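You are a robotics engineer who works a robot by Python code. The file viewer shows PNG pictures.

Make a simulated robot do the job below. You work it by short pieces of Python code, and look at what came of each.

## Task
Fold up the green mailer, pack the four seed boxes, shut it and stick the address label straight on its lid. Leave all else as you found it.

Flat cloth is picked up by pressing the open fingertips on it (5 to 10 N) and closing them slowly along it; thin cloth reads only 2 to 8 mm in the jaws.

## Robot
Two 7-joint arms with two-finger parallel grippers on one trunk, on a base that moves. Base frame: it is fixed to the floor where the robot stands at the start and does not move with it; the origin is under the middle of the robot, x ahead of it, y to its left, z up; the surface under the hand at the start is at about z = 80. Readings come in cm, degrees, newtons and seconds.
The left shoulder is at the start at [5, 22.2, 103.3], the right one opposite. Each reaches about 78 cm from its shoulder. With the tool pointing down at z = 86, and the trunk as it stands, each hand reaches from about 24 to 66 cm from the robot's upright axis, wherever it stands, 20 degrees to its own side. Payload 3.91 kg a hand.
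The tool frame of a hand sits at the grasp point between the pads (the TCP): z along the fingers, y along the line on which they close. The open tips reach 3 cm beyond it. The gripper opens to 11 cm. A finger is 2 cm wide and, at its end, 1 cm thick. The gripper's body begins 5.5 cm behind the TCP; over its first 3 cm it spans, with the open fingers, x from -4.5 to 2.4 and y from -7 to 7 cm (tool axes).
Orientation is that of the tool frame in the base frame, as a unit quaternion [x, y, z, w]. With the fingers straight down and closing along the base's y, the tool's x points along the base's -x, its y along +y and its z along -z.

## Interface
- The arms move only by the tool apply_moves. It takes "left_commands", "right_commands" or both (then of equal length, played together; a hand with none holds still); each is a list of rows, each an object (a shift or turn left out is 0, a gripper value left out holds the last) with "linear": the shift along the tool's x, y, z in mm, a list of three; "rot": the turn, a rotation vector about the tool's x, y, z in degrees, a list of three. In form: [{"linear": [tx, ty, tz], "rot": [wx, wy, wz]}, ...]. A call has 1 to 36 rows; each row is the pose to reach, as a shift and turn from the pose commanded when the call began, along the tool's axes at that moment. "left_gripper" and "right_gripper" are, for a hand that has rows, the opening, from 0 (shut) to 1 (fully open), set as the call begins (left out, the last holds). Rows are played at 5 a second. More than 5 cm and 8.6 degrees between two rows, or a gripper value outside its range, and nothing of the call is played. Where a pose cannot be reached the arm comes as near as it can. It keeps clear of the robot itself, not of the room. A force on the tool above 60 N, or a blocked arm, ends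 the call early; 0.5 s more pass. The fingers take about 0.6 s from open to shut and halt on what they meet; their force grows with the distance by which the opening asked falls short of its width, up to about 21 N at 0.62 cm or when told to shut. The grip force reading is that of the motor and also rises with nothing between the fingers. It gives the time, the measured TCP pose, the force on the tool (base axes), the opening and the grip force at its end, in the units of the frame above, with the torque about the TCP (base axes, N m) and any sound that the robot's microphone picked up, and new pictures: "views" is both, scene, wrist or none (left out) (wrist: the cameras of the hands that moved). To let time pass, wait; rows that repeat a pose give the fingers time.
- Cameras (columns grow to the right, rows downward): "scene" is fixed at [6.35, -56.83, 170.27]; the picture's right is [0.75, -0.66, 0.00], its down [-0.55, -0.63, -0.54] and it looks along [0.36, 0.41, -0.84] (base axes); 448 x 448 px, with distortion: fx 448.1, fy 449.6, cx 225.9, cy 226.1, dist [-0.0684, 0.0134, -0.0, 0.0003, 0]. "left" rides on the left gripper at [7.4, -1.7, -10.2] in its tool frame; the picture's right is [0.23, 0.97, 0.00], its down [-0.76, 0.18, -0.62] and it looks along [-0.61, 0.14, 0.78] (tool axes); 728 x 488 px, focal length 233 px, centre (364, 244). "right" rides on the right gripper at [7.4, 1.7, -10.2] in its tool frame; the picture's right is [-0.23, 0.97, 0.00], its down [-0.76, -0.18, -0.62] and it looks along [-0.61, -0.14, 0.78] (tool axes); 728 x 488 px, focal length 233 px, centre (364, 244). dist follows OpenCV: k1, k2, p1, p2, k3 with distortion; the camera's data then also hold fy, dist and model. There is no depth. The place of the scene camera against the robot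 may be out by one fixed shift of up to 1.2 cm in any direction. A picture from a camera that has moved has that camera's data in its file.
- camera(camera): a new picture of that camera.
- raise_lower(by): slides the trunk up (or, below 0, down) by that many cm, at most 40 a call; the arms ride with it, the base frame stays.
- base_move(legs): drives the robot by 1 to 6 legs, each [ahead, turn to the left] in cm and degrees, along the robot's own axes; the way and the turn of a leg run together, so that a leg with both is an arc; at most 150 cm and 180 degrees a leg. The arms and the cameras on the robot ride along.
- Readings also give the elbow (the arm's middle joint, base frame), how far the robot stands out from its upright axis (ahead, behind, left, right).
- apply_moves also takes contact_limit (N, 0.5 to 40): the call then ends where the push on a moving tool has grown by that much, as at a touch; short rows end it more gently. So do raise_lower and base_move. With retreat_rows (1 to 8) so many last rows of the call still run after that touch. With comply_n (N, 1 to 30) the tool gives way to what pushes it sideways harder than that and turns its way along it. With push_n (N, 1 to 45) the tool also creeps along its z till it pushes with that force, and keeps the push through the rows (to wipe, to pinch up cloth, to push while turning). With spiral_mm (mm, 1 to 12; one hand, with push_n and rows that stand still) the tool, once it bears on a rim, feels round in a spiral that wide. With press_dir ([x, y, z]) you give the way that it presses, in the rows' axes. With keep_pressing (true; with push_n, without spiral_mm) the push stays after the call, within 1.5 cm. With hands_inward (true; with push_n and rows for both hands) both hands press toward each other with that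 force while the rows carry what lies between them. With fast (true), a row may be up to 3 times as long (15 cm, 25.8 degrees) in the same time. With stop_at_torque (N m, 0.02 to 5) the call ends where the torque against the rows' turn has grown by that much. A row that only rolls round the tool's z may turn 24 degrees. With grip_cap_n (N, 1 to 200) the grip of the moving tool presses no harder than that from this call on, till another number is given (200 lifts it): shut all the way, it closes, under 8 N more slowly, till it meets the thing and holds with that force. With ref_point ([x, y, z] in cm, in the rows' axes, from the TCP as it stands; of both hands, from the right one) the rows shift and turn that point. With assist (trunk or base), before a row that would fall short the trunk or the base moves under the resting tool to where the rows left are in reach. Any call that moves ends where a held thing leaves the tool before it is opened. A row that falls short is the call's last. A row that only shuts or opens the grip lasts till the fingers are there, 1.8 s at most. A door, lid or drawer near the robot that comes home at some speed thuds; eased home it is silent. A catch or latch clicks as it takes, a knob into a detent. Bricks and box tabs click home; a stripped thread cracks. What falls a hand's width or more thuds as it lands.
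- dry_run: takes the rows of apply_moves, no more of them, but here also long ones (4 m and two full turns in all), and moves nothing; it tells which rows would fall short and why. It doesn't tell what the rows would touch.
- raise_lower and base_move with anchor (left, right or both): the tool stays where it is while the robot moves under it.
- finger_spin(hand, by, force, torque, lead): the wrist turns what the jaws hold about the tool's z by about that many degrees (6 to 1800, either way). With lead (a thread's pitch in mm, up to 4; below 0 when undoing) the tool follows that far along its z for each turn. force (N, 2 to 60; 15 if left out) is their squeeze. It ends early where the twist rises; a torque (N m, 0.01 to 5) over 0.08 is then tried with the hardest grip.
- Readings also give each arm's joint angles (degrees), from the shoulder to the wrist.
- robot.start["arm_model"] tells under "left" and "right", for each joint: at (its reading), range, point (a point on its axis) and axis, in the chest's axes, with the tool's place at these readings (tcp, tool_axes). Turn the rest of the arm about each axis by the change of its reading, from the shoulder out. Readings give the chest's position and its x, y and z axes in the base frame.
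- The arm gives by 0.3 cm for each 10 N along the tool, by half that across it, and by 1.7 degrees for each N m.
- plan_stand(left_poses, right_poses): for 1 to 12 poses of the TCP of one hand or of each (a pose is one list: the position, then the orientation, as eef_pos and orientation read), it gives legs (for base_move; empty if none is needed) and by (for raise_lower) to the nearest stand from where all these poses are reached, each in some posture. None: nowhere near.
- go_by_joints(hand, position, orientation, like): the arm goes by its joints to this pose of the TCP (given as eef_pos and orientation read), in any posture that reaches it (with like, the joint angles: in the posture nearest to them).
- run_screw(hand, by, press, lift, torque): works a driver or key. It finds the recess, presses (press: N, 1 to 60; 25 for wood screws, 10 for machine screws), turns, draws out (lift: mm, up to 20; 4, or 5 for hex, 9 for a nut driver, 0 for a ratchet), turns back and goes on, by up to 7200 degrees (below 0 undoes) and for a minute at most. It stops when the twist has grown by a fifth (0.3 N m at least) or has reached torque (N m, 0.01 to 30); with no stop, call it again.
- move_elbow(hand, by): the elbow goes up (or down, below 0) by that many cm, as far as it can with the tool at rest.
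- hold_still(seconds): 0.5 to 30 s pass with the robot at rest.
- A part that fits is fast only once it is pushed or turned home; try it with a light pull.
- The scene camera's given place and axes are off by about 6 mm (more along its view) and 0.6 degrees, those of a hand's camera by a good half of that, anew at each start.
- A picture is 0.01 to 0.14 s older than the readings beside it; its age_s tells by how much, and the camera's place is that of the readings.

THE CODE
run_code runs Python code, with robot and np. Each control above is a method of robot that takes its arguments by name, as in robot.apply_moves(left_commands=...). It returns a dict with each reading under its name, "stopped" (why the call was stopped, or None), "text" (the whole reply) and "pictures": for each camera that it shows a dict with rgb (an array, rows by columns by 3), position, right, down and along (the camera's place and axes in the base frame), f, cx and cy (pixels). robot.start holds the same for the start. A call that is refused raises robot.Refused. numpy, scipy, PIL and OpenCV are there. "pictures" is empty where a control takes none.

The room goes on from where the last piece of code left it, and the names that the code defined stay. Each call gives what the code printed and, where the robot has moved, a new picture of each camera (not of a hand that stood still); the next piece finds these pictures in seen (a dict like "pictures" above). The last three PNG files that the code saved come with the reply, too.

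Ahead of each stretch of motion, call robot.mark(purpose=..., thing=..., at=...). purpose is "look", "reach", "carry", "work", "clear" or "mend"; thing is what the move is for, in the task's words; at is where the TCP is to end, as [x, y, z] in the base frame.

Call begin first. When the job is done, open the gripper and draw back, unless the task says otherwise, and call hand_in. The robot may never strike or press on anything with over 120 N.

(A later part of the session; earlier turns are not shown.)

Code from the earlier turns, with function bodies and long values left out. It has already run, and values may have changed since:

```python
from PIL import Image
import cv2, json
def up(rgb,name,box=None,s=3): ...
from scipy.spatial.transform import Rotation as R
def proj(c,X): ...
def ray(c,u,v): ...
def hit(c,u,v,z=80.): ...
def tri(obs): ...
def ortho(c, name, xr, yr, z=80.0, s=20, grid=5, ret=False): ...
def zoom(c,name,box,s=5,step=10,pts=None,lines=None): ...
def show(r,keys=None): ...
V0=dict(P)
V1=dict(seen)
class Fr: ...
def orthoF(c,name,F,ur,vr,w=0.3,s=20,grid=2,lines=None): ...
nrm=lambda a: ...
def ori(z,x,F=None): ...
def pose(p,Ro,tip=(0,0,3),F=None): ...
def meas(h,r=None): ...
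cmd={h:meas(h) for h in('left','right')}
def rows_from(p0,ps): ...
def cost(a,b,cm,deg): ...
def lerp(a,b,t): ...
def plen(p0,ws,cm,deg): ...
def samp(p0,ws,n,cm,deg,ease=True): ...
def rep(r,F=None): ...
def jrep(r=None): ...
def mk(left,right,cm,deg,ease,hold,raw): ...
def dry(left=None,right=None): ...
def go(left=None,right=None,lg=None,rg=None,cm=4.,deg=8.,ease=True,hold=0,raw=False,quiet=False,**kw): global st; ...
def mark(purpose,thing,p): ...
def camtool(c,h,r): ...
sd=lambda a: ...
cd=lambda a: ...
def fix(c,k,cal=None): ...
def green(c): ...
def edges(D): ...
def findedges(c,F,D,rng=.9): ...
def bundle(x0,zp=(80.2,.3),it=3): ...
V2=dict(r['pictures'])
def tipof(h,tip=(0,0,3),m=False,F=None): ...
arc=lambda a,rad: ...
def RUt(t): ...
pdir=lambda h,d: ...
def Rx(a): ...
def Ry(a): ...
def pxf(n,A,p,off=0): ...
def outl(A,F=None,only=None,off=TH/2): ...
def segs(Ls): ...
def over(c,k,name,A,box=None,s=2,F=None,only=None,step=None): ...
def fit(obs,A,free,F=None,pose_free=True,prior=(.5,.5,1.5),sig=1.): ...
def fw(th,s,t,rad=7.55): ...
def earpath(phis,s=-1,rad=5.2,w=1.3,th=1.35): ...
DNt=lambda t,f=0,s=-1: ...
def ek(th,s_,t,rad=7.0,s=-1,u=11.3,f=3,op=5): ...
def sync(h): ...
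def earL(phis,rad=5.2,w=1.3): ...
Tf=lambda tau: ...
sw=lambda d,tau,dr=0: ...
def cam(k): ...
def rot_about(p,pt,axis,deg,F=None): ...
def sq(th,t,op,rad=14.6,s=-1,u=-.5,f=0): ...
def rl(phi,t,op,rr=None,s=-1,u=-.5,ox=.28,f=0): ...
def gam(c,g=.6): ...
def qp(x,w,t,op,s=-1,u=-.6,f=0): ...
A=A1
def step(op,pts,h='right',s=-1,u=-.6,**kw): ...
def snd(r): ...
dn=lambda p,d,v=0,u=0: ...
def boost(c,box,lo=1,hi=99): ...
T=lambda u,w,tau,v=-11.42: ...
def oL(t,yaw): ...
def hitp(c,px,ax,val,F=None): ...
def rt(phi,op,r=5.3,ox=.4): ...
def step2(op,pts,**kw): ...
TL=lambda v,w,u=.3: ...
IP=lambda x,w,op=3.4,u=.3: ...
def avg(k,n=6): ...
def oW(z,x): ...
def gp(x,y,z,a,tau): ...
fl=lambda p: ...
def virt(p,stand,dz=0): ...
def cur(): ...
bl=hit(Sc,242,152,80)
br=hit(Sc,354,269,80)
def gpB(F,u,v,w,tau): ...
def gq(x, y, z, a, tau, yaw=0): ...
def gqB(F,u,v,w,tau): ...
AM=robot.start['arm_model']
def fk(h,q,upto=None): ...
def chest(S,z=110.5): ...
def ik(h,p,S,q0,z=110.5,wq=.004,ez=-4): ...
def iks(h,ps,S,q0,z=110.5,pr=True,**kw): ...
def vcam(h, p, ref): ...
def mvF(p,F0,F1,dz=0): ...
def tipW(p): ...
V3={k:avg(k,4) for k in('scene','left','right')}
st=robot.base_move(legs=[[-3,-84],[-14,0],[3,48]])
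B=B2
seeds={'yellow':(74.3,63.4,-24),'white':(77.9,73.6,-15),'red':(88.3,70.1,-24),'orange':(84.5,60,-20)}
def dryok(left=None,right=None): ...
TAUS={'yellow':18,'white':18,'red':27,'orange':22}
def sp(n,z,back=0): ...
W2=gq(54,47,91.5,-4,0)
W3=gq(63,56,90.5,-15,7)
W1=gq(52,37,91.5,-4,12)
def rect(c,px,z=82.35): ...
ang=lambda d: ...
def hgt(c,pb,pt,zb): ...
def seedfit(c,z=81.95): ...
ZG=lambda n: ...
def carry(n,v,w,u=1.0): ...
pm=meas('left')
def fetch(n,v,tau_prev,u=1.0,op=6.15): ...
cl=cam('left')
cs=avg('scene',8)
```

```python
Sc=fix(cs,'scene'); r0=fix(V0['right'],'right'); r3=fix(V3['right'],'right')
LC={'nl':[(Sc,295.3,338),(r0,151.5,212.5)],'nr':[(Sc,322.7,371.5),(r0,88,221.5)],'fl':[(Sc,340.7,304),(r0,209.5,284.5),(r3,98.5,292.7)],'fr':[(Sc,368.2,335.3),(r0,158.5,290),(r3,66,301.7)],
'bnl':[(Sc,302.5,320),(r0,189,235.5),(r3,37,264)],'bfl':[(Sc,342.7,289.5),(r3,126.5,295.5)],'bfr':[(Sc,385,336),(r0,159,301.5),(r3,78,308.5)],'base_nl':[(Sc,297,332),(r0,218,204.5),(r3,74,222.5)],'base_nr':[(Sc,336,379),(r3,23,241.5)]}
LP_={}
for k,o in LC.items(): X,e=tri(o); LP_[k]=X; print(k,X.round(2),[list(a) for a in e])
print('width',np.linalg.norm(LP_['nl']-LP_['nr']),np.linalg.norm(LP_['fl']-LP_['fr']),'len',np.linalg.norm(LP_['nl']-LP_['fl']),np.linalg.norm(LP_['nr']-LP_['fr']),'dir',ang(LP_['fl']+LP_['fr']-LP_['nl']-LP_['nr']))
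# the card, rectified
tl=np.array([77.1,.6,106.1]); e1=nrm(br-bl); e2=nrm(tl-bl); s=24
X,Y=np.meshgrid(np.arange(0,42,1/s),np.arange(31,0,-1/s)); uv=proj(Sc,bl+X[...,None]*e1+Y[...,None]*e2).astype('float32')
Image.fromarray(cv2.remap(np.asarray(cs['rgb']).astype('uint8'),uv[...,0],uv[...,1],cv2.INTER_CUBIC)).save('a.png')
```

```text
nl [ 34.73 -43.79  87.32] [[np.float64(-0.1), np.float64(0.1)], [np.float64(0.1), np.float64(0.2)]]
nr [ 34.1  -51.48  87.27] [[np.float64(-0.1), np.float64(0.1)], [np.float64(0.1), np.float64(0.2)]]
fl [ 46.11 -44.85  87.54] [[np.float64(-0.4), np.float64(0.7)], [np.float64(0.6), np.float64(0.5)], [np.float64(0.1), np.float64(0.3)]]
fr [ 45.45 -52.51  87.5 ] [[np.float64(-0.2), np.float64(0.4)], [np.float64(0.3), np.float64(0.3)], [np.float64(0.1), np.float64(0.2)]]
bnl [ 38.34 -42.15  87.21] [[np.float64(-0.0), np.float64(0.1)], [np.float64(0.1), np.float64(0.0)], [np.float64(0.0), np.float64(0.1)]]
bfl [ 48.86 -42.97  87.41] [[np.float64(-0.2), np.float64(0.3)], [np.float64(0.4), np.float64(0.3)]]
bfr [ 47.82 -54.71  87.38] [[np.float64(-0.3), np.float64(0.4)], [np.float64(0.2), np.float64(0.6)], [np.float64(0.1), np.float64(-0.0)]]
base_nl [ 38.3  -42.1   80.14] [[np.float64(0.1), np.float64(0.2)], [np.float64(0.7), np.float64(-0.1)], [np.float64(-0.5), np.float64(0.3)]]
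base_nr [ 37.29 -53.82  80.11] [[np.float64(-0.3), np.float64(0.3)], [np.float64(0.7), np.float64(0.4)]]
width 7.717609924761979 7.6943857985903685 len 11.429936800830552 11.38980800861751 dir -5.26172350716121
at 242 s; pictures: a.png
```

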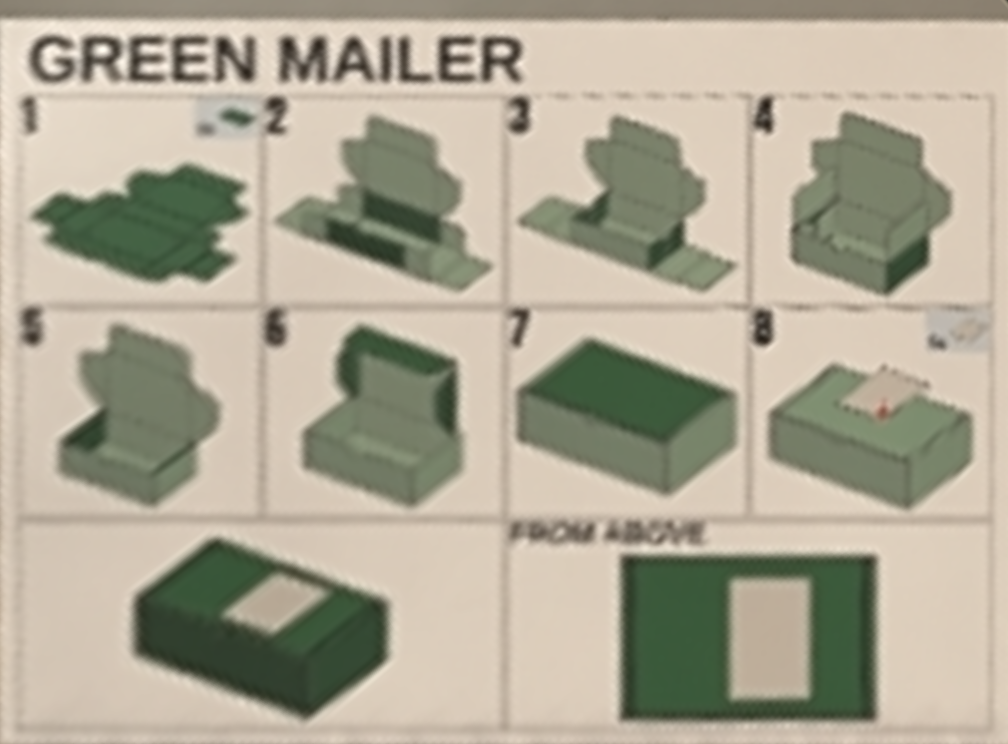

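```python
print(A['K'],A['lid'],A['F'])
HG=np.array([7.6+7.7*cd(A['K']),0,.18+7.7*sd(A['K'])]); LAM0=180-A['K']-A['lid']; print(HG,LAM0)
def lidax(lam): return np.array([-cd(lam),0,sd(lam)]),np.array([-sd(lam),0,-cd(lam)])
def flap(side,lam,th,s=10.6,d=4.3,back=0,H=None):
    H=HG if H is None else H
    S_,N_=lidax(lam); D_=cd(th)*np.array([0,side,0])+sd(th)*N_; g=12 if side>0 else 15
    z=-(cd(g)*S_+sd(g)*D_); x=D_*(1 if side<0 else -1)
    return pose(H+s*S_+np.array([0,side*10.7,0])+d*D_-back*z,ori(z,x))
def tuck(lam,T,t=3.8,v=-8.7,H=None,off=0):
    H=HG if H is None else H
    S_,N_=lidax(lam); T_=cd(T)*S_+sd(T)*N_; O_=sd(T)*S_-cd(T)*N_
    return pose(H+14.95*S_+t*T_+off*O_+[0,v,0],ori([0,1,0],-T_))
ANC=lambda w,u=3.,v=12.15: pose([u,v,w],ori([0,-sd(12),-cd(12)],[0,-1,0]))
def hz(p,a,pit,side):
    z=[cd(pit)*cd(a),cd(pit)*sd(a),-sd(pit)]; Ro=oW(z,[-side*sd(a),side*cd(a),0]); return (np.array(p,float)-Ro.apply([0,0,3]),Ro)
LN=(LP_['nl']+LP_['nr'])/2; LA=-5.2; ea=np.array([cd(LA),sd(LA),0])
for T_ in((4,20,-5),(2,24,-5)):
    print('STAND',T_)
    q=iks('left',[flap(1,LAM0,0,back=4),flap(1,LAM0,45),flap(1,LAM0,95),flap(1,65,95),flap(1,34,95),flap(1,34,95,back=5),ANC(8),pose([-5.5,0,8],RUt(0))],T_,[80,40,-80,90,-90,100,-60])
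    print(); q=iks('right',[flap(-1,LAM0,0,back=4),flap(-1,LAM0,45),flap(-1,LAM0,95),flap(-1,65,95),flap(-1,34,95),flap(-1,34,95,back=5),tuck(34,0,v=-13),tuck(34,50),tuck(34,102),tuck(20,100)],T_,st['right_joint angles'])
    for side in(1,-1):
        print(' label',side); iks('right',[hz([35,-15,95],40,0,side),hz(LN-3*ea,LA,0,side),hz(LN+1.6*ea,LA,0,side),hz([40,-10,95],B.a,0,side),hz(B.w([-4.1,-2,9.3]),B.a,8,side)],T_,q)
```

```text
87.32443687877868 -3.412332264426088 85.76439216227438
[7.9594392  0.         7.87160604] 96.0878953856474
STAND (4, 20, -5)
  q [ 96  32 -70  51 -87 112 -65] err 0.0 0.0 elbow [ 38.  54. 114.] wrist [ 64.  45. 124.] d 54.6
  q [ 87  43 -66  81 -91 104  -5] err 0.0 0.0 elbow [ 35.  59. 110.] wrist [ 57.  42. 120.] d 47.1
  q [ 86  37 -65  89 -99 110  54] err 0.0 0.0 elbow [ 37.  56. 110.] wrist [ 54.  35. 121.] d 44.7
  q [  74   55  -66  132 -126   94   75] err 0.0 0.0 elbow [ 31.  63. 106.] wrist [ 38.  36. 113.] d 27.5
  q [ 114   28 -145  142 -162   94  143] err 1.5 8.5 elbow [ 37.  52. 120.] wrist [ 29.  33. 100.] d 22.9
  q [ 105   18 -145  142 -162  113  152] err 4.4 11.7 elbow [ 40.  47. 116.] wrist [26. 31. 97.] d 22.9
  q [ 88  50 -89  91 -82  81 -48] err 0.0 0.1 elbow [ 33.  61. 110.] wrist [ 55.  42. 110.] d 43.9
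  q [ 89  33 -90 108 -91  90 -14] err 0.0 0.0 elbow [ 38.  54. 110.] wrist [ 45.  26. 110.] d 37.8

  q [  95    9  -68   44   93 -106  -52] err 0.0 0.1 elbow [ 36.  -8. 114.] wrist [ 61.   3. 123.] d 55.8
  q [  87   17  -65   75   83 -101   10] err 0.0 0.0 elbow [ 35. -12. 110.] wrist [ 54.   8. 120.] d 49.0
  q [  87    6  -65   74   71 -109   66] err 0.0 0.0 elbow [ 37.  -7. 110.] wrist [ 52.  16. 121.] d 49.2
  q [  79   16  -76  116   44 -106   90] err 0.0 0.0 elbow [ 35. -11. 106.] wrist [ 36.  17. 113.] d 34.6
  q [  76   12 -109  125    1 -112  113] err 0.0 0.0 elbow [ 35. -10. 103.] wrist [26. 17. 97.] d 30.5
  q [  40   12  -85  132  -33 -113   74] err 0.0 0.1 elbow [26. -9. 88.] wrist [21. 18. 99.] d 27.4
  q [ 50  57 -65 111 -21  42  32] err 0.0 0.0 elbow [ 19. -28. 100.] wrist [41. -9. 98.] d 36.6
  q [ 43  48 -62 109 -32  38 -14] err 0.0 0.0 elbow [ 20. -25.  96.] wrist [41. -5. 95.] d 37.1
  q [ 39  43 -56 102 -37  44 -66] err 0.0 0.0 elbow [ 21. -23.  93.] wrist [43. -5. 93.] d 40.2
  q [ 37  43 -60  99 -33  44 -86] err 0.0 0.0 elbow [ 20. -23.  93.] wrist [42. -5. 89.] d 41.0
 label 1
  q [ 138  144 -137  120  -44   56 -170] err 0.0 0.1 elbow [ -9. -20.  92.] wrist [ 18. -29.  95.] d 32.7
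  q [ 155  145 -120   77  -59   56 -170] err 0.7 4.9 elbow [ -3. -20.  89.] wrist [ 10. -46.  89.] d 48.3
  q [ 165  145 -124   74  -65   55 -170] err 0.4 3.1 elbow [  0. -20.  88.] wrist [ 14. -46.  89.] d 49.1
  q [  84   81 -142  142  -65  -79 -148] err 1.5 5.0 elbow [ 10. -32. 108.] wrist [ 19. -10.  92.] d 22.9
  q [  63   -2 -108  108  -20 -113 -170] err 0.0 0.1 elbow [33. -2. 96.] wrist [25. 25. 92.] d 37.6
 label -1
  q [ 43 110 -92 120  40  54 -65] err 0.0 0.0 elbow [ -1. -31. 116.] wrist [ 18. -29.  95.] d 32.7
  q [  41   98 -111   76   80   72  -67] err 0.0 0.0 elbow [  2. -32. 112.] wrist [ 10. -45.  87.] d 48.7
  q [  44   95 -107   73   78   65  -66] err 0.0 0.0 elbow [  4. -32. 111.] wrist [ 14. -46.  87.] d 49.6
  q [  45   84 -101  142  114   73 -150] err 1.5 5.0 elbow [  8. -32. 107.] wrist [ 19. -10.  92.] d 22.9
  q [  63   -2 -108  108  160  113 -170] err 0.0 0.1 elbow [33. -2. 96.] wrist [25. 25. 92.] d 37.6
STAND (2, 24, -5)
  q [ 97  23 -71  40 -88 110 -67] err 0.0 0.0 elbow [ 37.  53. 115.] wrist [ 64.  45. 124.] d 56.4
  q [ 88  35 -67  74 -93 104  -4] err 0.0 0.0 elbow [ 36.  59. 110.] wrist [ 57.  42. 120.] d 49.2
  q [  87   29  -66   80 -102  109   54] err 0.0 0.0 elbow [ 37.  56. 110.] wrist [ 54.  35. 121.] d 47.3
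  q [  75   45  -68  125 -128   97   77] err 0.0 0.0 elbow [ 32.  64. 106.] wrist [ 38.  36. 113.] d 30.4
  q [ 115   21 -145  139 -162   91  147] err 0.6 3.9 elbow [ 36.  53. 121.] wrist [28. 35. 99.] d 24.3
  q [ 109   17 -143  142 -162  106  150] err 2.5 5.5 elbow [ 37.  51. 119.] wrist [25. 34. 98.] d 22.9
  q [ 87  42 -87  85 -84  82 -47] err 0.0 0.1 elbow [ 34.  62. 109.] wrist [ 55.  42. 110.] d 46.0
  q [ 89  25 -89  98 -91  90 -15] err 0.0 0.0 elbow [ 38.  54. 110.] wrist [ 45.  26. 110.] d 41.4

  q [  98    8  -69   31   91 -107  -63] err 0.0 0.1 elbow [ 34.  -3. 115.] wrist [ 61.   3. 123.] d 57.5
  q [  87   19  -65   70   83 -101    3] err 0.0 0.0 elbow [ 33.  -9. 110.] wrist [ 54.   8. 120.] d 50.3
  q [  87   10  -65   72   71 -109   59] err 0.0 0.0 elbow [ 34.  -5. 110.] wrist [ 52.  16. 121.] d 49.7
  q [  78   23  -73  116   44 -103   84] err 0.0 0.0 elbow [ 32. -11. 105.] wrist [ 36.  17. 113.] d 34.3
  q [  73   23 -105  128   -4 -104  107] err 0.0 0.0 elbow [ 31. -11. 102.] wrist [26. 17. 97.] d 29.5
  q [  57   23  -94  136  -17 -113   91] err 0.0 0.1 elbow [ 28. -10.  95.] wrist [21. 18. 99.] d 25.8
  q [ 57  60 -71 104 -13  50  26] err 0.0 0.0 elbow [ 17. -25. 102.] wrist [41. -9. 98.] d 39.3
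  q [ 48  52 -66 104 -22  45 -22] err 0.0 0.0 elbow [ 18. -22.  98.] wrist [41. -5. 95.] d 39.3
  q [ 44  47 -60  96 -28  50 -73] err 0.0 0.0 elbow [ 19. -20.  95.] wrist [43. -5. 93.] d 42.3
  q [ 41  46 -63  93 -25  50 -91] err 0.0 0.0 elbow [ 18. -20.  95.] wrist [42. -5. 89.] d 43.1
 label 1
  q [ 144  140 -137  111  -43   61 -170] err 0.0 0.1 elbow [ -8. -18.  92.] wrist [ 18. -29.  95.] d 36.7
  q [ 168  143 -117   67  -69   62 -170] err 0.6 4.3 elbow [ -0. -17.  88.] wrist [ 10. -44.  89.] d 50.9
  q [ 168  138 -128   66  -63   52 -170] err 0.9 5.7 elbow [  0. -19.  90.] wrist [ 14. -44.  89.] d 51.3
  q [  98   94 -145  142  -57  -61 -149] err 0.2 0.5 elbow [  2. -28. 109.] wrist [18. -9. 95.] d 22.9
  q [  69    5 -111  113  -15 -111 -164] err 0.0 0.0 elbow [32. -2. 99.] wrist [25. 25. 92.] d 35.8
 label -1
  q [ 43 107 -88 110  37  57 -57] err 0.0 0.0 elbow [ -2. -27. 116.] wrist [ 18. -29.  95.] d 36.7
  q [  33   92 -102   61   79   72  -58] err 0.0 0.0 elbow [  3. -28. 110.] wrist [ 10. -45.  87.] d 52.4
  q [ 37  88 -98  57  74  65 -56] err 0.0 0.0 elbow [  4. -28. 108.] wrist [ 14. -46.  87.] d 53.4
  q [  42   92  -91  142  123   64 -147] err 0.1 0.5 elbow [  3. -28. 110.] wrist [18. -9. 95.] d 22.9
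  q [  64    7 -107  113  159  109 -170] err 0.0 0.0 elbow [31. -3. 97.] wrist [25. 25. 92.] d 35.9
at 242 s; pictures: none, as the robot has not moved
```

```python
def flap(side,lam,th,s=10.7,d=4.7,back=0,H=None):
    H=HG if H is None else H
    S_,N_=lidax(lam); D_=cd(th)*np.array([0,side,0])+sd(th)*N_; g=8 if side>0 else 7
    z=-(cd(g)*S_+sd(g)*D_); x=D_*(1 if side<0 else -1)
    return pose(H+s*S_+np.array([0,side*10.7,0])+d*D_-back*z,ori(z,x))
def dense(ps,n=3):
    out=[ps[0]]
    for a,b in zip(ps[:-1],ps[1:]):
        dr=(a[1].inv()*b[1]).as_rotvec()
        out+=[(a[0]+(b[0]-a[0])*k/n,a[1]*R.from_rotvec(dr*k/n)) for k in range(1,n+1)]
    return out
def score(h,ps,S,q0,z,**kw):
    q=np.array(q0,float); E=0; M=np.full(7,999.); D=[]; rg=np.array(AM[h]['range'])
    for p in ps:
        q,e,ea,pts=ik(h,p,S,q,z,**kw); E=max(E,e+ea*.3); M=np.minimum(M,np.minimum(q-rg[:,0],rg[:,1]-q)); D.append(np.linalg.norm(pts[5]-pts[1]))
    return round(E,1),M.round(0).astype(int).tolist(),round(min(D),1),round(max(D),1),q
FL=lambda s:[flap(s,LAM0,0,back=3),flap(s,LAM0,45),flap(s,LAM0,95),flap(s,70,95),flap(s,52,95),flap(s,38,95),flap(s,38,95,back=3)]
for z in(110.5,120.5):
  for T_ in((3,24,-4),(0,26,-4),(-2,28,-4)):
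    print(z,T_,'L',score('left',FL(1),T_,[90,30,-70,60,-90,105,-60],z,ez=z-6)[:4],'R',score('right',FL(-1),T_,[90,20,-70,60,90,-105,-50],z,ez=z-6)[:4])
```

```text
110.5 (3, 24, -4) L (np.float64(3.1), [25, 37, 2, 2, 4, 18, 22], np.float64(22.9), np.float64(55.6)) R (np.float64(0.0), [23, 8, 2, 8, 11, 17, 2], np.float64(25.5), np.float64(56.5))
110.5 (0, 26, -4) L (np.float64(0.0), [28, 31, 2, 4, 8, 7, 24], np.float64(23.7), np.float64(58.6)) R (np.float64(5.3), [29, 8, 2, 2, 60, 5, 8], np.float64(26.8), np.float64(58.7))
110.5 (-2, 28, -4) L (np.float64(26.7), [42, 2, 2, 2, 12, 7, 22], np.float64(26.3), np.float64(58.7)) R (np.float64(17.4), [38, 5, 2, 2, 79, 8, 18], np.float64(27.5), np.float64(58.7))
120.5 (3, 24, -4) L (np.float64(2.8), [43, 39, 2, 9, 2, 23, 24], np.float64(26.0), np.float64(54.2)) R (np.float64(0.0), [40, 14, 2, 17, 17, 29, 9], np.float64(29.8), np.float64(55.1))
120.5 (0, 26, -4) L (np.float64(1.8), [44, 33, 2, 15, 2, 24, 24], np.float64(28.7), np.float64(57.3)) R (np.float64(0.0), [43, 23, 2, 20, 17, 22, 16], np.float64(30.9), np.float64(58.0))
120.5 (-2, 28, -4) L (np.float64(19.0), [55, 8, 2, 2, 2, 16, 24], np.float64(30.7), np.float64(58.7)) R (np.float64(17.8), [54, 5, 2, 2, 80, 16, 21], np.float64(31.5), np.float64(58.7))
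at 242 s; pictures: none, as the robot has not moved
```

```python
for z in(110.5,116.5,121.5):
  for T_ in((3,24,-4),(1,26,-4),(0,23,-4)):
    print(z,T_,'L',score('left',FL(1),T_,[90,30,-70,60,-90,105,-60],z,ez=-6)[:4],'R',score('right',FL(-1),T_,[90,20,-70,60,90,-105,-50],z,ez=-6)[:4])
T_=(1,25,-4); z=120.5
q=iks('left',FL(1)+[ANC(8),pose([-5.5,0,8],RUt(0))],T_,[90,30,-70,60,-90,105,-60],z,ez=-6); print()
q=iks('right',FL(-1)+[tuck(38,0,v=-13),tuck(36,50),tuck(34,102),tuck(20,100)],T_,[90,20,-70,60,90,-105,-50],z,ez=-6)
```

```text
110.5 (3, 24, -4) L (np.float64(3.1), [58, 46, 11, 2, 2, 2, 41], np.float64(22.9), np.float64(55.6)) R (np.float64(0.0), [74, 32, 53, 8, 79, 2, 69], np.float64(25.5), np.float64(56.5))
110.5 (1, 26, -4) L (np.float64(0.1), [70, 37, 25, 2, 2, 2, 52], np.float64(22.9), np.float64(57.6)) R (np.float64(0.0), [71, 26, 57, 9, 79, 2, 74], np.float64(25.9), np.float64(58.3))
110.5 (0, 23, -4) L (np.float64(0.4), [56, 35, 9, 2, 2, 2, 43], np.float64(22.9), np.float64(58.4)) R (np.float64(0.8), [69, 17, 56, 7, 78, 4, 72], np.float64(28.4), np.float64(58.7))
116.5 (3, 24, -4) L (np.float64(1.6), [60, 44, 2, 3, 2, 7, 25], np.float64(23.4), np.float64(54.5)) R (np.float64(0.0), [81, 34, 43, 13, 79, 6, 63], np.float64(27.7), np.float64(55.5))
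116.5 (1, 26, -4) L (np.float64(0.7), [60, 41, 2, 8, 2, 7, 24], np.float64(25.5), np.float64(56.6)) R (np.float64(0.0), [78, 31, 46, 13, 80, 8, 67], np.float64(28.1), np.float64(57.3))
116.5 (0, 23, -4) L (np.float64(1.9), [59, 41, 2, 7, 2, 8, 30], np.float64(25.4), np.float64(57.5)) R (np.float64(0.1), [76, 21, 45, 15, 80, 9, 65], np.float64(30.4), np.float64(58.5))
121.5 (3, 24, -4) L (np.float64(3.0), [70, 40, 2, 10, 2, 14, 23], np.float64(26.7), np.float64(54.1)) R (np.float64(0.0), [85, 36, 35, 18, 80, 13, 56], np.float64(30.4), np.float64(55.1))
121.5 (1, 26, -4) L (np.float64(2.1), [69, 37, 2, 15, 2, 14, 23], np.float64(28.7), np.float64(56.2)) R (np.float64(0.0), [83, 33, 38, 19, 80, 14, 61], np.float64(30.7), np.float64(57.0))
121.5 (0, 23, -4) L (np.float64(3.3), [67, 42, 2, 14, 2, 15, 28], np.float64(28.5), np.float64(57.1)) R (np.float64(0.0), [81, 24, 37, 21, 80, 15, 59], np.float64(32.8), np.float64(58.2))
  q [ 86  20 -72  41 -95 101 -68] err 0.0 0.0 elbow [ 37.  53. 119.] wrist [ 64.  44. 123.] d 56.2
  q [  79   30  -69   69 -100   98   -7] err 0.0 0.0 elbow [ 35.  58. 116.] wrist [ 58.  41. 121.] d 50.4
  q [  77   25  -67   75 -108  102   51] err 0.0 0.0 elbow [ 35.  56. 115.] wrist [ 55.  35. 121.] d 48.9
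  q [  67   40  -72  114 -131   90   73] err 0.0 0.0 elbow [ 31.  63. 112.] wrist [ 41.  36. 116.] d 35.4
  q [  60   45  -83  126 -161   84   88] err 0.0 0.0 elbow [ 28.  65. 110.] wrist [ 33.  37. 109.] d 30.0
  q [ 102   17 -145  125 -162   83  146] err 0.7 5.3 elbow [ 36.  53. 125.] wrist [ 30.  35. 103.] d 30.5
  q [ 103   17 -145  132 -162   88  148] err 0.6 4.5 elbow [ 36.  52. 125.] wrist [ 27.  35. 104.] d 27.7
  q [ 79  35 -94  76 -87  70 -51] err 0.0 0.1 elbow [ 34.  61. 116.] wrist [ 55.  42. 110.] d 48.7
  q [ 81  19 -99  90 -98  79 -18] err 0.0 0.0 elbow [ 36.  53. 116.] wrist [ 45.  26. 110.] d 44.4

  q [  88    8  -73   35   84 -100  -63] err 0.0 0.0 elbow [ 34.  -2. 120.] wrist [ 61.   6. 123.] d 57.1
  q [ 80  18 -70  63  78 -98  -2] err 0.0 0.0 elbow [ 32.  -7. 116.] wrist [ 56.   9. 121.] d 52.0
  q [  79   11  -68   66   70 -102   54] err 0.0 0.0 elbow [ 33.  -4. 115.] wrist [ 54.  15. 121.] d 51.4
  q [ 70  26 -76 106  48 -93  78] err 0.0 0.0 elbow [ 30. -10. 112.] wrist [ 40.  16. 116.] d 38.5
  q [ 66  29 -90 119  22 -90  94] err 0.0 0.0 elbow [ 28. -12. 110.] wrist [ 32.  17. 109.] d 33.3
  q [  65   27 -104  119   -1  -91  108] err 0.0 0.0 elbow [ 28. -11. 108.] wrist [ 28.  17. 102.] d 33.2
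  q [  68   27 -108  125    1  -97  111] err 0.0 0.0 elbow [ 29. -11. 110.] wrist [ 25.  17. 104.] d 30.6
  q [  96   43 -145   90 -139  -66  160] err 0.0 0.0 elbow [ 26. -18. 121.] wrist [42. -9. 99.] d 44.3
  q [  83   42 -130   89 -146  -57  109] err 0.0 0.0 elbow [ 26. -18. 116.] wrist [41. -5. 96.] d 44.7
  q [  72   40 -119   78 -155  -59   60] err 0.0 0.0 elbow [ 26. -17. 112.] wrist [43. -5. 93.] d 48.1
  q [  67   38 -118   73 -155  -61   46] err 0.0 0.0 elbow [ 25. -16. 110.] wrist [42. -5. 89.] d 49.4
at 242 s; pictures: none, as the robot has not moved
```

```python
def sh(p,du): return (p[0]+B.R@np.array([du,0,0.]),p[1])
SL=8
FL=lambda s:[flap(s,LAM0,0,back=3),flap(s,LAM0,45),flap(s,LAM0,95),sh(flap(s,70,95),SL*.4),sh(flap(s,52,95),SL*.75),sh(flap(s,38,95),SL),sh(flap(s,38,95,back=4),SL)]
for T_,z in(((3,24,-4),110.5),((2.5,22,-4),113.5)):
    print(T_,z)
    q=iks('left',FL(1)+[sh(ANC(8),SL),sh(pose([-5.5,0,8],RUt(0)),SL)],T_,[90,30,-70,60,-90,105,-60],z,ez=-6); print()
    q=iks('right',FL(-1),T_,[90,20,-70,60,90,-105,-50],z,ez=-6)
    ps=dense([FL(-1)[-1]]+[sh(p,SL) for p in(tuck(38,0,v=-13),tuck(36,50),tuck(34,102),tuck(20,100))],3); q=iks('right',ps,T_,q,z,ez=-6)
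```

```text
(3, 24, -4) 110.5
  q [ 95  23 -68  45 -94 113 -64] err 0.0 0.0 elbow [ 38.  54. 114.] wrist [ 64.  44. 123.] d 55.6
  q [ 85  31 -61  73 -97 111  -4] err 0.0 0.0 elbow [ 37.  58. 109.] wrist [ 58.  41. 121.] d 49.4
  q [  86   26  -63   78 -101  113   54] err 0.0 0.0 elbow [ 38.  56. 110.] wrist [ 55.  35. 121.] d 47.9
  q [  76   39  -63  111 -120  100   68] err 0.0 0.0 elbow [ 35.  61. 106.] wrist [ 44.  36. 116.] d 36.4
  q [  69   44  -70  124 -144   89   76] err 0.0 0.0 elbow [ 32.  64. 103.] wrist [ 39.  36. 109.] d 31.2
  q [  96   43 -116  126 -162   75  110] err 0.0 0.2 elbow [ 34.  63. 112.] wrist [ 37.  36. 102.] d 30.3
  q [  93   47 -110  134 -161   83  107] err 0.0 0.0 elbow [ 33.  65. 111.] wrist [ 34.  37. 104.] d 26.5
  q [ 81  26 -72  57 -94  91 -60] err 0.0 0.1 elbow [ 38.  55. 107.] wrist [ 63.  42. 110.] d 53.4
  q [  81   16  -77   77 -101   98  -30] err 0.0 0.0 elbow [ 39.  50. 106.] wrist [ 53.  25. 110.] d 48.2

  q [  96    9  -68   39   85 -111  -58] err 0.0 0.0 elbow [ 36.  -3. 114.] wrist [ 61.   6. 123.] d 56.5
  q [  87   16  -62   66   80 -111    3] err 0.0 0.0 elbow [ 35.  -7. 110.] wrist [ 56.   9. 121.] d 51.2
  q [  88   10  -63   68   76 -113   59] err 0.0 0.0 elbow [ 36.  -4. 110.] wrist [ 54.  15. 121.] d 50.8
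  q [  79   21  -66  102   56 -104   74] err 0.0 0.0 elbow [ 34.  -9. 106.] wrist [ 43.  16. 116.] d 40.0
  q [ 74  25 -76 114  34 -96  83] err 0.0 0.0 elbow [ 32. -11. 103.] wrist [ 38.  16. 109.] d 35.2
  q [ 71  27 -87 117  13 -90  92] err 0.0 0.0 elbow [ 32. -12. 102.] wrist [ 36.  16. 102.] d 34.1
  q [ 74  27 -88 124  16 -98  95] err 0.0 0.0 elbow [ 32. -12. 103.] wrist [ 33.  17. 104.] d 30.9
  q [ 75  27 -89 124  16 -97  96] err 0.0 0.0 elbow [ 32. -12. 103.] wrist [ 33.  17. 104.] d 30.9
  q [ 75  50 -99 130 -13 -54  85] err 0.0 0.0 elbow [ 25. -21. 105.] wrist [ 32.   6. 100.] d 28.5
  q [  98   55 -127  114  -95  -31  149] err 0.0 0.1 elbow [ 23. -23. 112.] wrist [39. -4. 97.] d 35.4
  q [ 109   39 -145   86 -134  -67  170] err 0.4 3.4 elbow [ 28. -18. 117.] wrist [49. -9. 99.] d 45.5
  q [ 104   41 -137   85 -142  -63  159] err 0.0 0.0 elbow [ 28. -18. 115.] wrist [49. -8. 98.] d 45.8
  q [  97   42 -128   86 -147  -58  144] err 0.0 0.0 elbow [ 28. -19. 112.] wrist [49. -6. 97.] d 45.6
  q [  91   43 -121   86 -153  -55  128] err 0.0 0.0 elbow [ 28. -19. 110.] wrist [49. -5. 96.] d 45.5
  q [  86   43 -115   83 -158  -55  113] err 0.0 0.0 elbow [ 28. -19. 108.] wrist [50. -5. 95.] d 46.5
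  q [  82   42 -110   80 -162  -55   98] err 0.0 0.0 elbow [ 28. -19. 107.] wrist [50. -5. 94.] d 47.4
  q [  80   40 -110   77 -162  -57   79] err 0.0 0.0 elbow [ 29. -18. 106.] wrist [51. -5. 93.] d 48.4
  q [  79   40 -110   76 -162  -57   74] err 0.0 0.0 elbow [ 29. -18. 105.] wrist [51. -5. 92.] d 48.6
  q [  78   40 -110   75 -162  -58   68] err 0.0 0.0 elbow [ 29. -18. 105.] wrist [50. -5. 90.] d 48.8
  q [  76   39 -110   75 -162  -58   63] err 0.0 0.0 elbow [ 29. -17. 104.] wrist [50. -5. 89.] d 49.0
(2.5, 22, -4) 113.5
  q [ 92  25 -69  46 -94 110 -67] err 0.0 0.0 elbow [ 37.  53. 115.] wrist [ 64.  44. 123.] d 55.4
  q [ 83  34 -63  74 -98 107  -7] err 0.0 0.0 elbow [ 36.  57. 111.] wrist [ 58.  41. 121.] d 49.3
  q [  81   29  -60   80 -105  112   51] err 0.0 0.0 elbow [ 37.  55. 110.] wrist [ 55.  35. 121.] d 47.4
  q [  70   42  -61  112 -124   97   65] err 0.0 0.0 elbow [ 33.  61. 107.] wrist [ 44.  36. 116.] d 36.0
  q [  63   48  -69  123 -148   84   75] err 0.0 0.0 elbow [ 30.  63. 104.] wrist [ 39.  36. 109.] d 31.5
  q [ 115   30 -145  123 -162   66  135] err 0.2 1.8 elbow [ 35.  56. 123.] wrist [ 37.  36. 102.] d 31.3
  q [ 118   32 -145  132 -162   71  135] err 0.1 1.1 elbow [ 34.  57. 124.] wrist [ 34.  36. 104.] d 27.4
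  q [ 85  28 -88  55 -83  82 -64] err 0.0 0.1 elbow [ 37.  54. 111.] wrist [ 63.  42. 110.] d 53.9
  q [ 86  20 -90  78 -93  87 -31] err 0.0 0.0 elbow [ 38.  50. 111.] wrist [ 53.  25. 110.] d 48.0

  q [  93    7  -69   38   85 -107  -57] err 0.0 0.0 elbow [ 35.  -4. 116.] wrist [ 61.   6. 123.] d 56.6
  q [  85   14  -64   65   79 -107    3] err 0.0 0.0 elbow [ 35.  -8. 112.] wrist [ 56.   9. 121.] d 51.5
  q [  83    6  -62   66   70 -112   58] err 0.0 0.0 elbow [ 35.  -4. 111.] wrist [ 54.  15. 121.] d 51.4
  q [  75   17  -67  100   51 -102   74] err 0.0 0.0 elbow [ 34. -10. 107.] wrist [ 43.  16. 116.] d 40.9
  q [ 71  22 -79 110  30 -94  85] err 0.0 0.0 elbow [ 32. -12. 105.] wrist [ 38.  16. 109.] d 36.7
  q [ 70  23 -91 111  10 -89  96] err 0.0 0.0 elbow [ 32. -12. 104.] wrist [ 36.  16. 102.] d 36.3
  q [ 73  23 -93 119  13 -96  99] err 0.0 0.0 elbow [ 32. -12. 105.] wrist [ 33.  17. 104.] d 33.0
  q [ 74  23 -94 119  14 -96 100] err 0.0 0.0 elbow [ 32. -12. 106.] wrist [ 33.  17. 104.] d 33.0
  q [  77   43 -107  125  -19  -58   93] err 0.0 0.0 elbow [ 27. -21. 108.] wrist [ 32.   6. 100.] d 30.6
  q [  95   48 -130  110  -90  -36  143] err 0.0 0.1 elbow [ 25. -23. 114.] wrist [39. -4. 97.] d 36.9
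  q [ 104   34 -145   82 -133  -67  170] err 0.1 0.6 elbow [ 30. -18. 118.] wrist [50. -9. 99.] d 46.7
  q [  99   36 -137   82 -139  -63  155] err 0.0 0.0 elbow [ 29. -19. 116.] wrist [49. -8. 98.] d 46.8
  q [  94   37 -129   82 -144  -58  139] err 0.0 0.0 elbow [ 29. -19. 114.] wrist [49. -6. 97.] d 46.7
  q [  88   37 -123   82 -148  -55  123] err 0.0 0.0 elbow [ 29. -19. 112.] wrist [49. -5. 96.] d 46.8
  q [  84   37 -118   79 -153  -55  108] err 0.0 0.0 elbow [ 29. -19. 110.] wrist [50. -5. 95.] d 47.8
  q [  80   36 -114   75 -157  -56   92] err 0.0 0.0 elbow [ 29. -18. 108.] wrist [50. -5. 94.] d 48.8
  q [  77   35 -110   72 -161  -57   76] err 0.0 0.0 elbow [ 29. -18. 107.] wrist [51. -5. 93.] d 49.8
  q [  75   35 -110   71 -161  -58   71] err 0.0 0.0 elbow [ 29. -18. 106.] wrist [51. -5. 92.] d 50.0
  q [  74   34 -110   70 -161  -58   66] err 0.0 0.0 elbow [ 29. -17. 106.] wrist [50. -5. 90.] d 50.3
  q [  72   34 -110   69 -161  -59   60] err 0.0 0.0 elbow [ 29. -17. 105.] wrist [50. -5. 89.] d 50.6
at 242 s; pictures: none, as the robot has not moved
```

```python
sync('left'); pm=meas('left'); w0=tipof('left',m=True)[2]
c_=cur(); RC=Fr(c_[0],c_[1],c_[2],0)
LP=gq(*RC.w([41,18,94]),c_[2]+8,20,100)
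path=[gqB(B,.3,3.6,10.5,25),gq(*B.w([-1.8,3.2,13]),-20,20,45),LP]
iks('left',path,c_,st['left_joint angles'])
if dryok(left=path):
    mark('clear','red seed box',LP)
    go(left=[pm,gqB(B,1.3,3.65,w0+1.2,27),gqB(B,1.1,3.65,w0+3.5,27)],lg=6.15,raw=True,quiet=True)
    r=go(left=path,lg=3.2,cm=3.5,deg=8)
cl=cam('left'); zoom(gam(cl,.7),'a.png',(100,0,650,330),2.4,50)
```

```text
q [  83   46  -83  122 -115  106  113] err 0.0 0.0 elbow [ 55.  55. 108.] wrist [ 42.  30. 110.] d 31.9
  q [  87   49  -79  125 -107  101   53] err 0.0 0.0 elbow [ 55.  57. 110.] wrist [ 42.  32. 114.] d 30.6
  q [  88   51  -79  128 -105   96  -18] err 0.0 0.0 elbow [ 55.  58. 110.] wrist [ 42.  33. 115.] d 29.3
L tip [-3.36  2.4  14.2 ] F [ 0.  -0.8  0.7] T [0.02 0.   0.01] w 3.22 g 0.0 err [-0.16 -0.25  0.2 ] 0.3
R tip [-30.17 -26.73  15.09] F [-0.   0.6 -0.4] T [ 0.03 -0.03  0.01] w 3.49 g 0.0 err [-0.13 -0.1  -0.01] 0.0
  >> left joints allow a turn about the tool's z of: [150.0, -190.0]
at 247 s; pictures: scene, left, a.png
```

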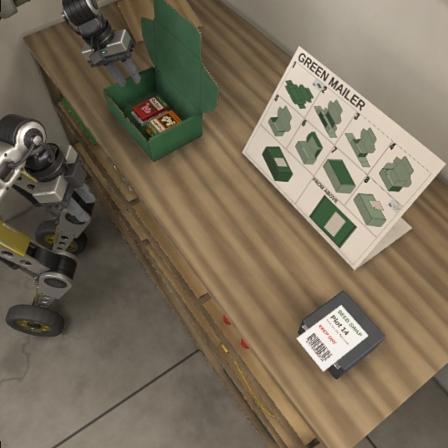

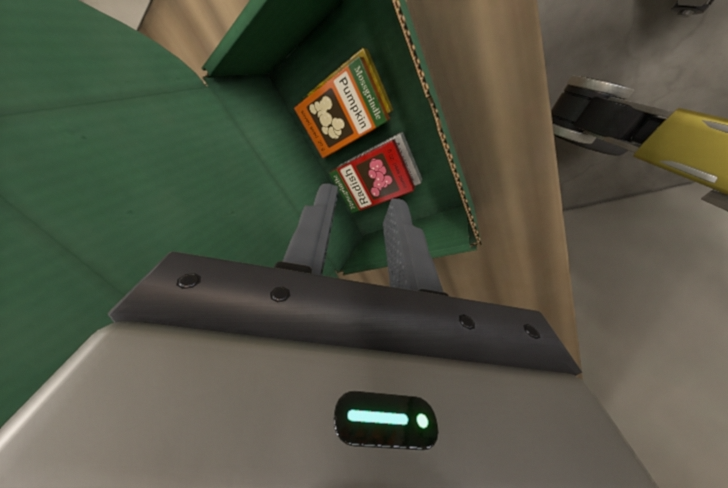

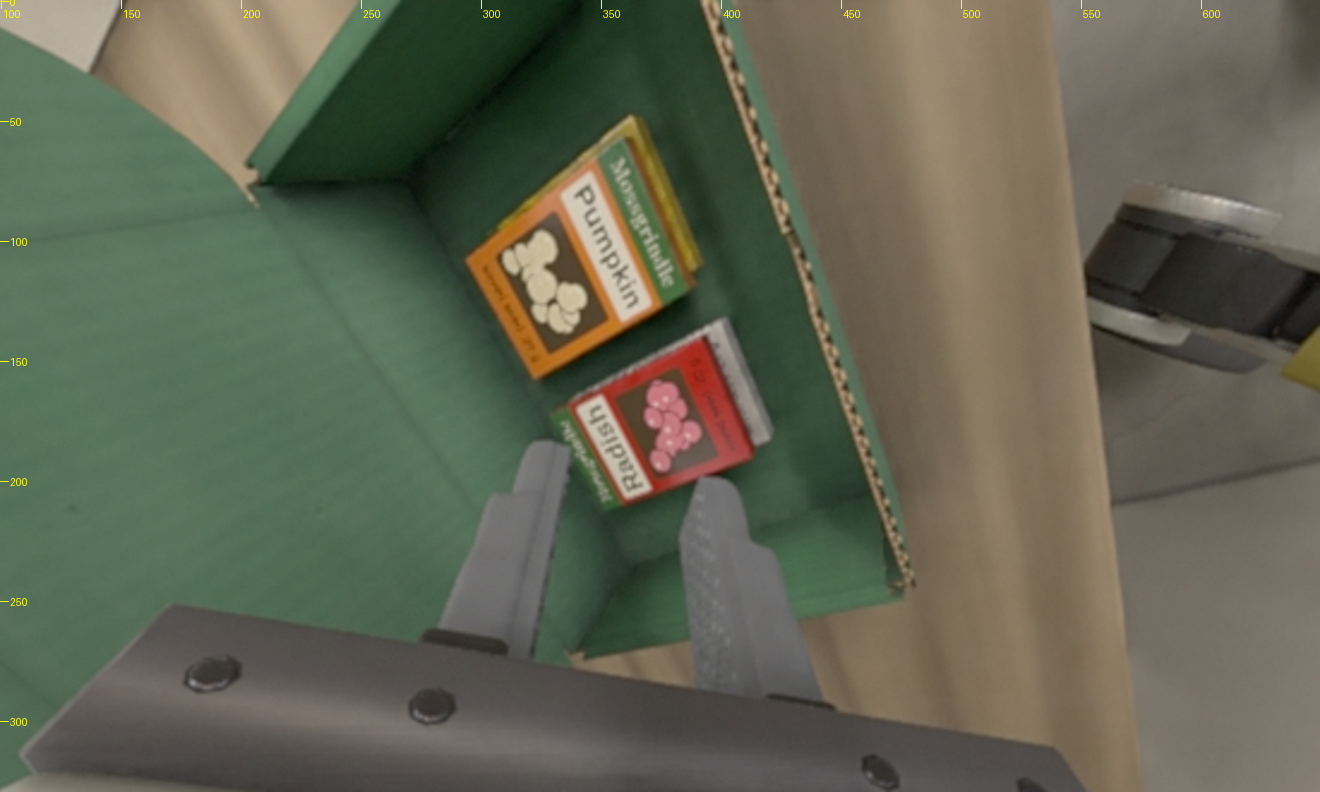

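```python
print(st['left_elbow'],cur())
robot.mark(purpose='reach',thing='green mailer, lid',at=[45.0,39.0,97.0])
st=robot.base_move(legs=[[-4,-49],[24.3,0],[0,91]])
sync('left'); sync('right'); rep(st); print(cur(),st['left_elbow'],st['chest position'])
V4={k:avg(k,3) for k in('scene','left','right')}
over(gam(V4['left'],.7),'left','a.png',A,(0,0,728,330),1.9); over(gam(V4['right'],.7),'right','b.png',A,(228,0,728,488),2); over(gam(V4['scene'],.7),'scene','c.png',A,(70,0,260,190),5,only=['base','F','K','lid','T','dL','dR','oL','oR','rL','rR'])
```

```text
[55.16, 58.17, 112.38] [6.1, 44.95, -45.3]
L tip [-6.64 13.87 14.22] F [-0.   0.4 -0.1] T [ 0.01 -0.03  0.04] w 3.22 g 0.1 err [0. 0. 0.] 0.0
R tip [ -7.09 -25.64  15.11] F [ 0.8  0.3 -0.7] T [-0.01  0.01 -0.02] w 3.49 g 0.0 err [0. 0. 0.] 0.0
[3.18, 24.47, -3.1] [30.6, 67.17, 112.43] [3.34, 24.65, 110.58]
at 255 s; pictures: scene, right, left, a.png, b.png, c.png
```

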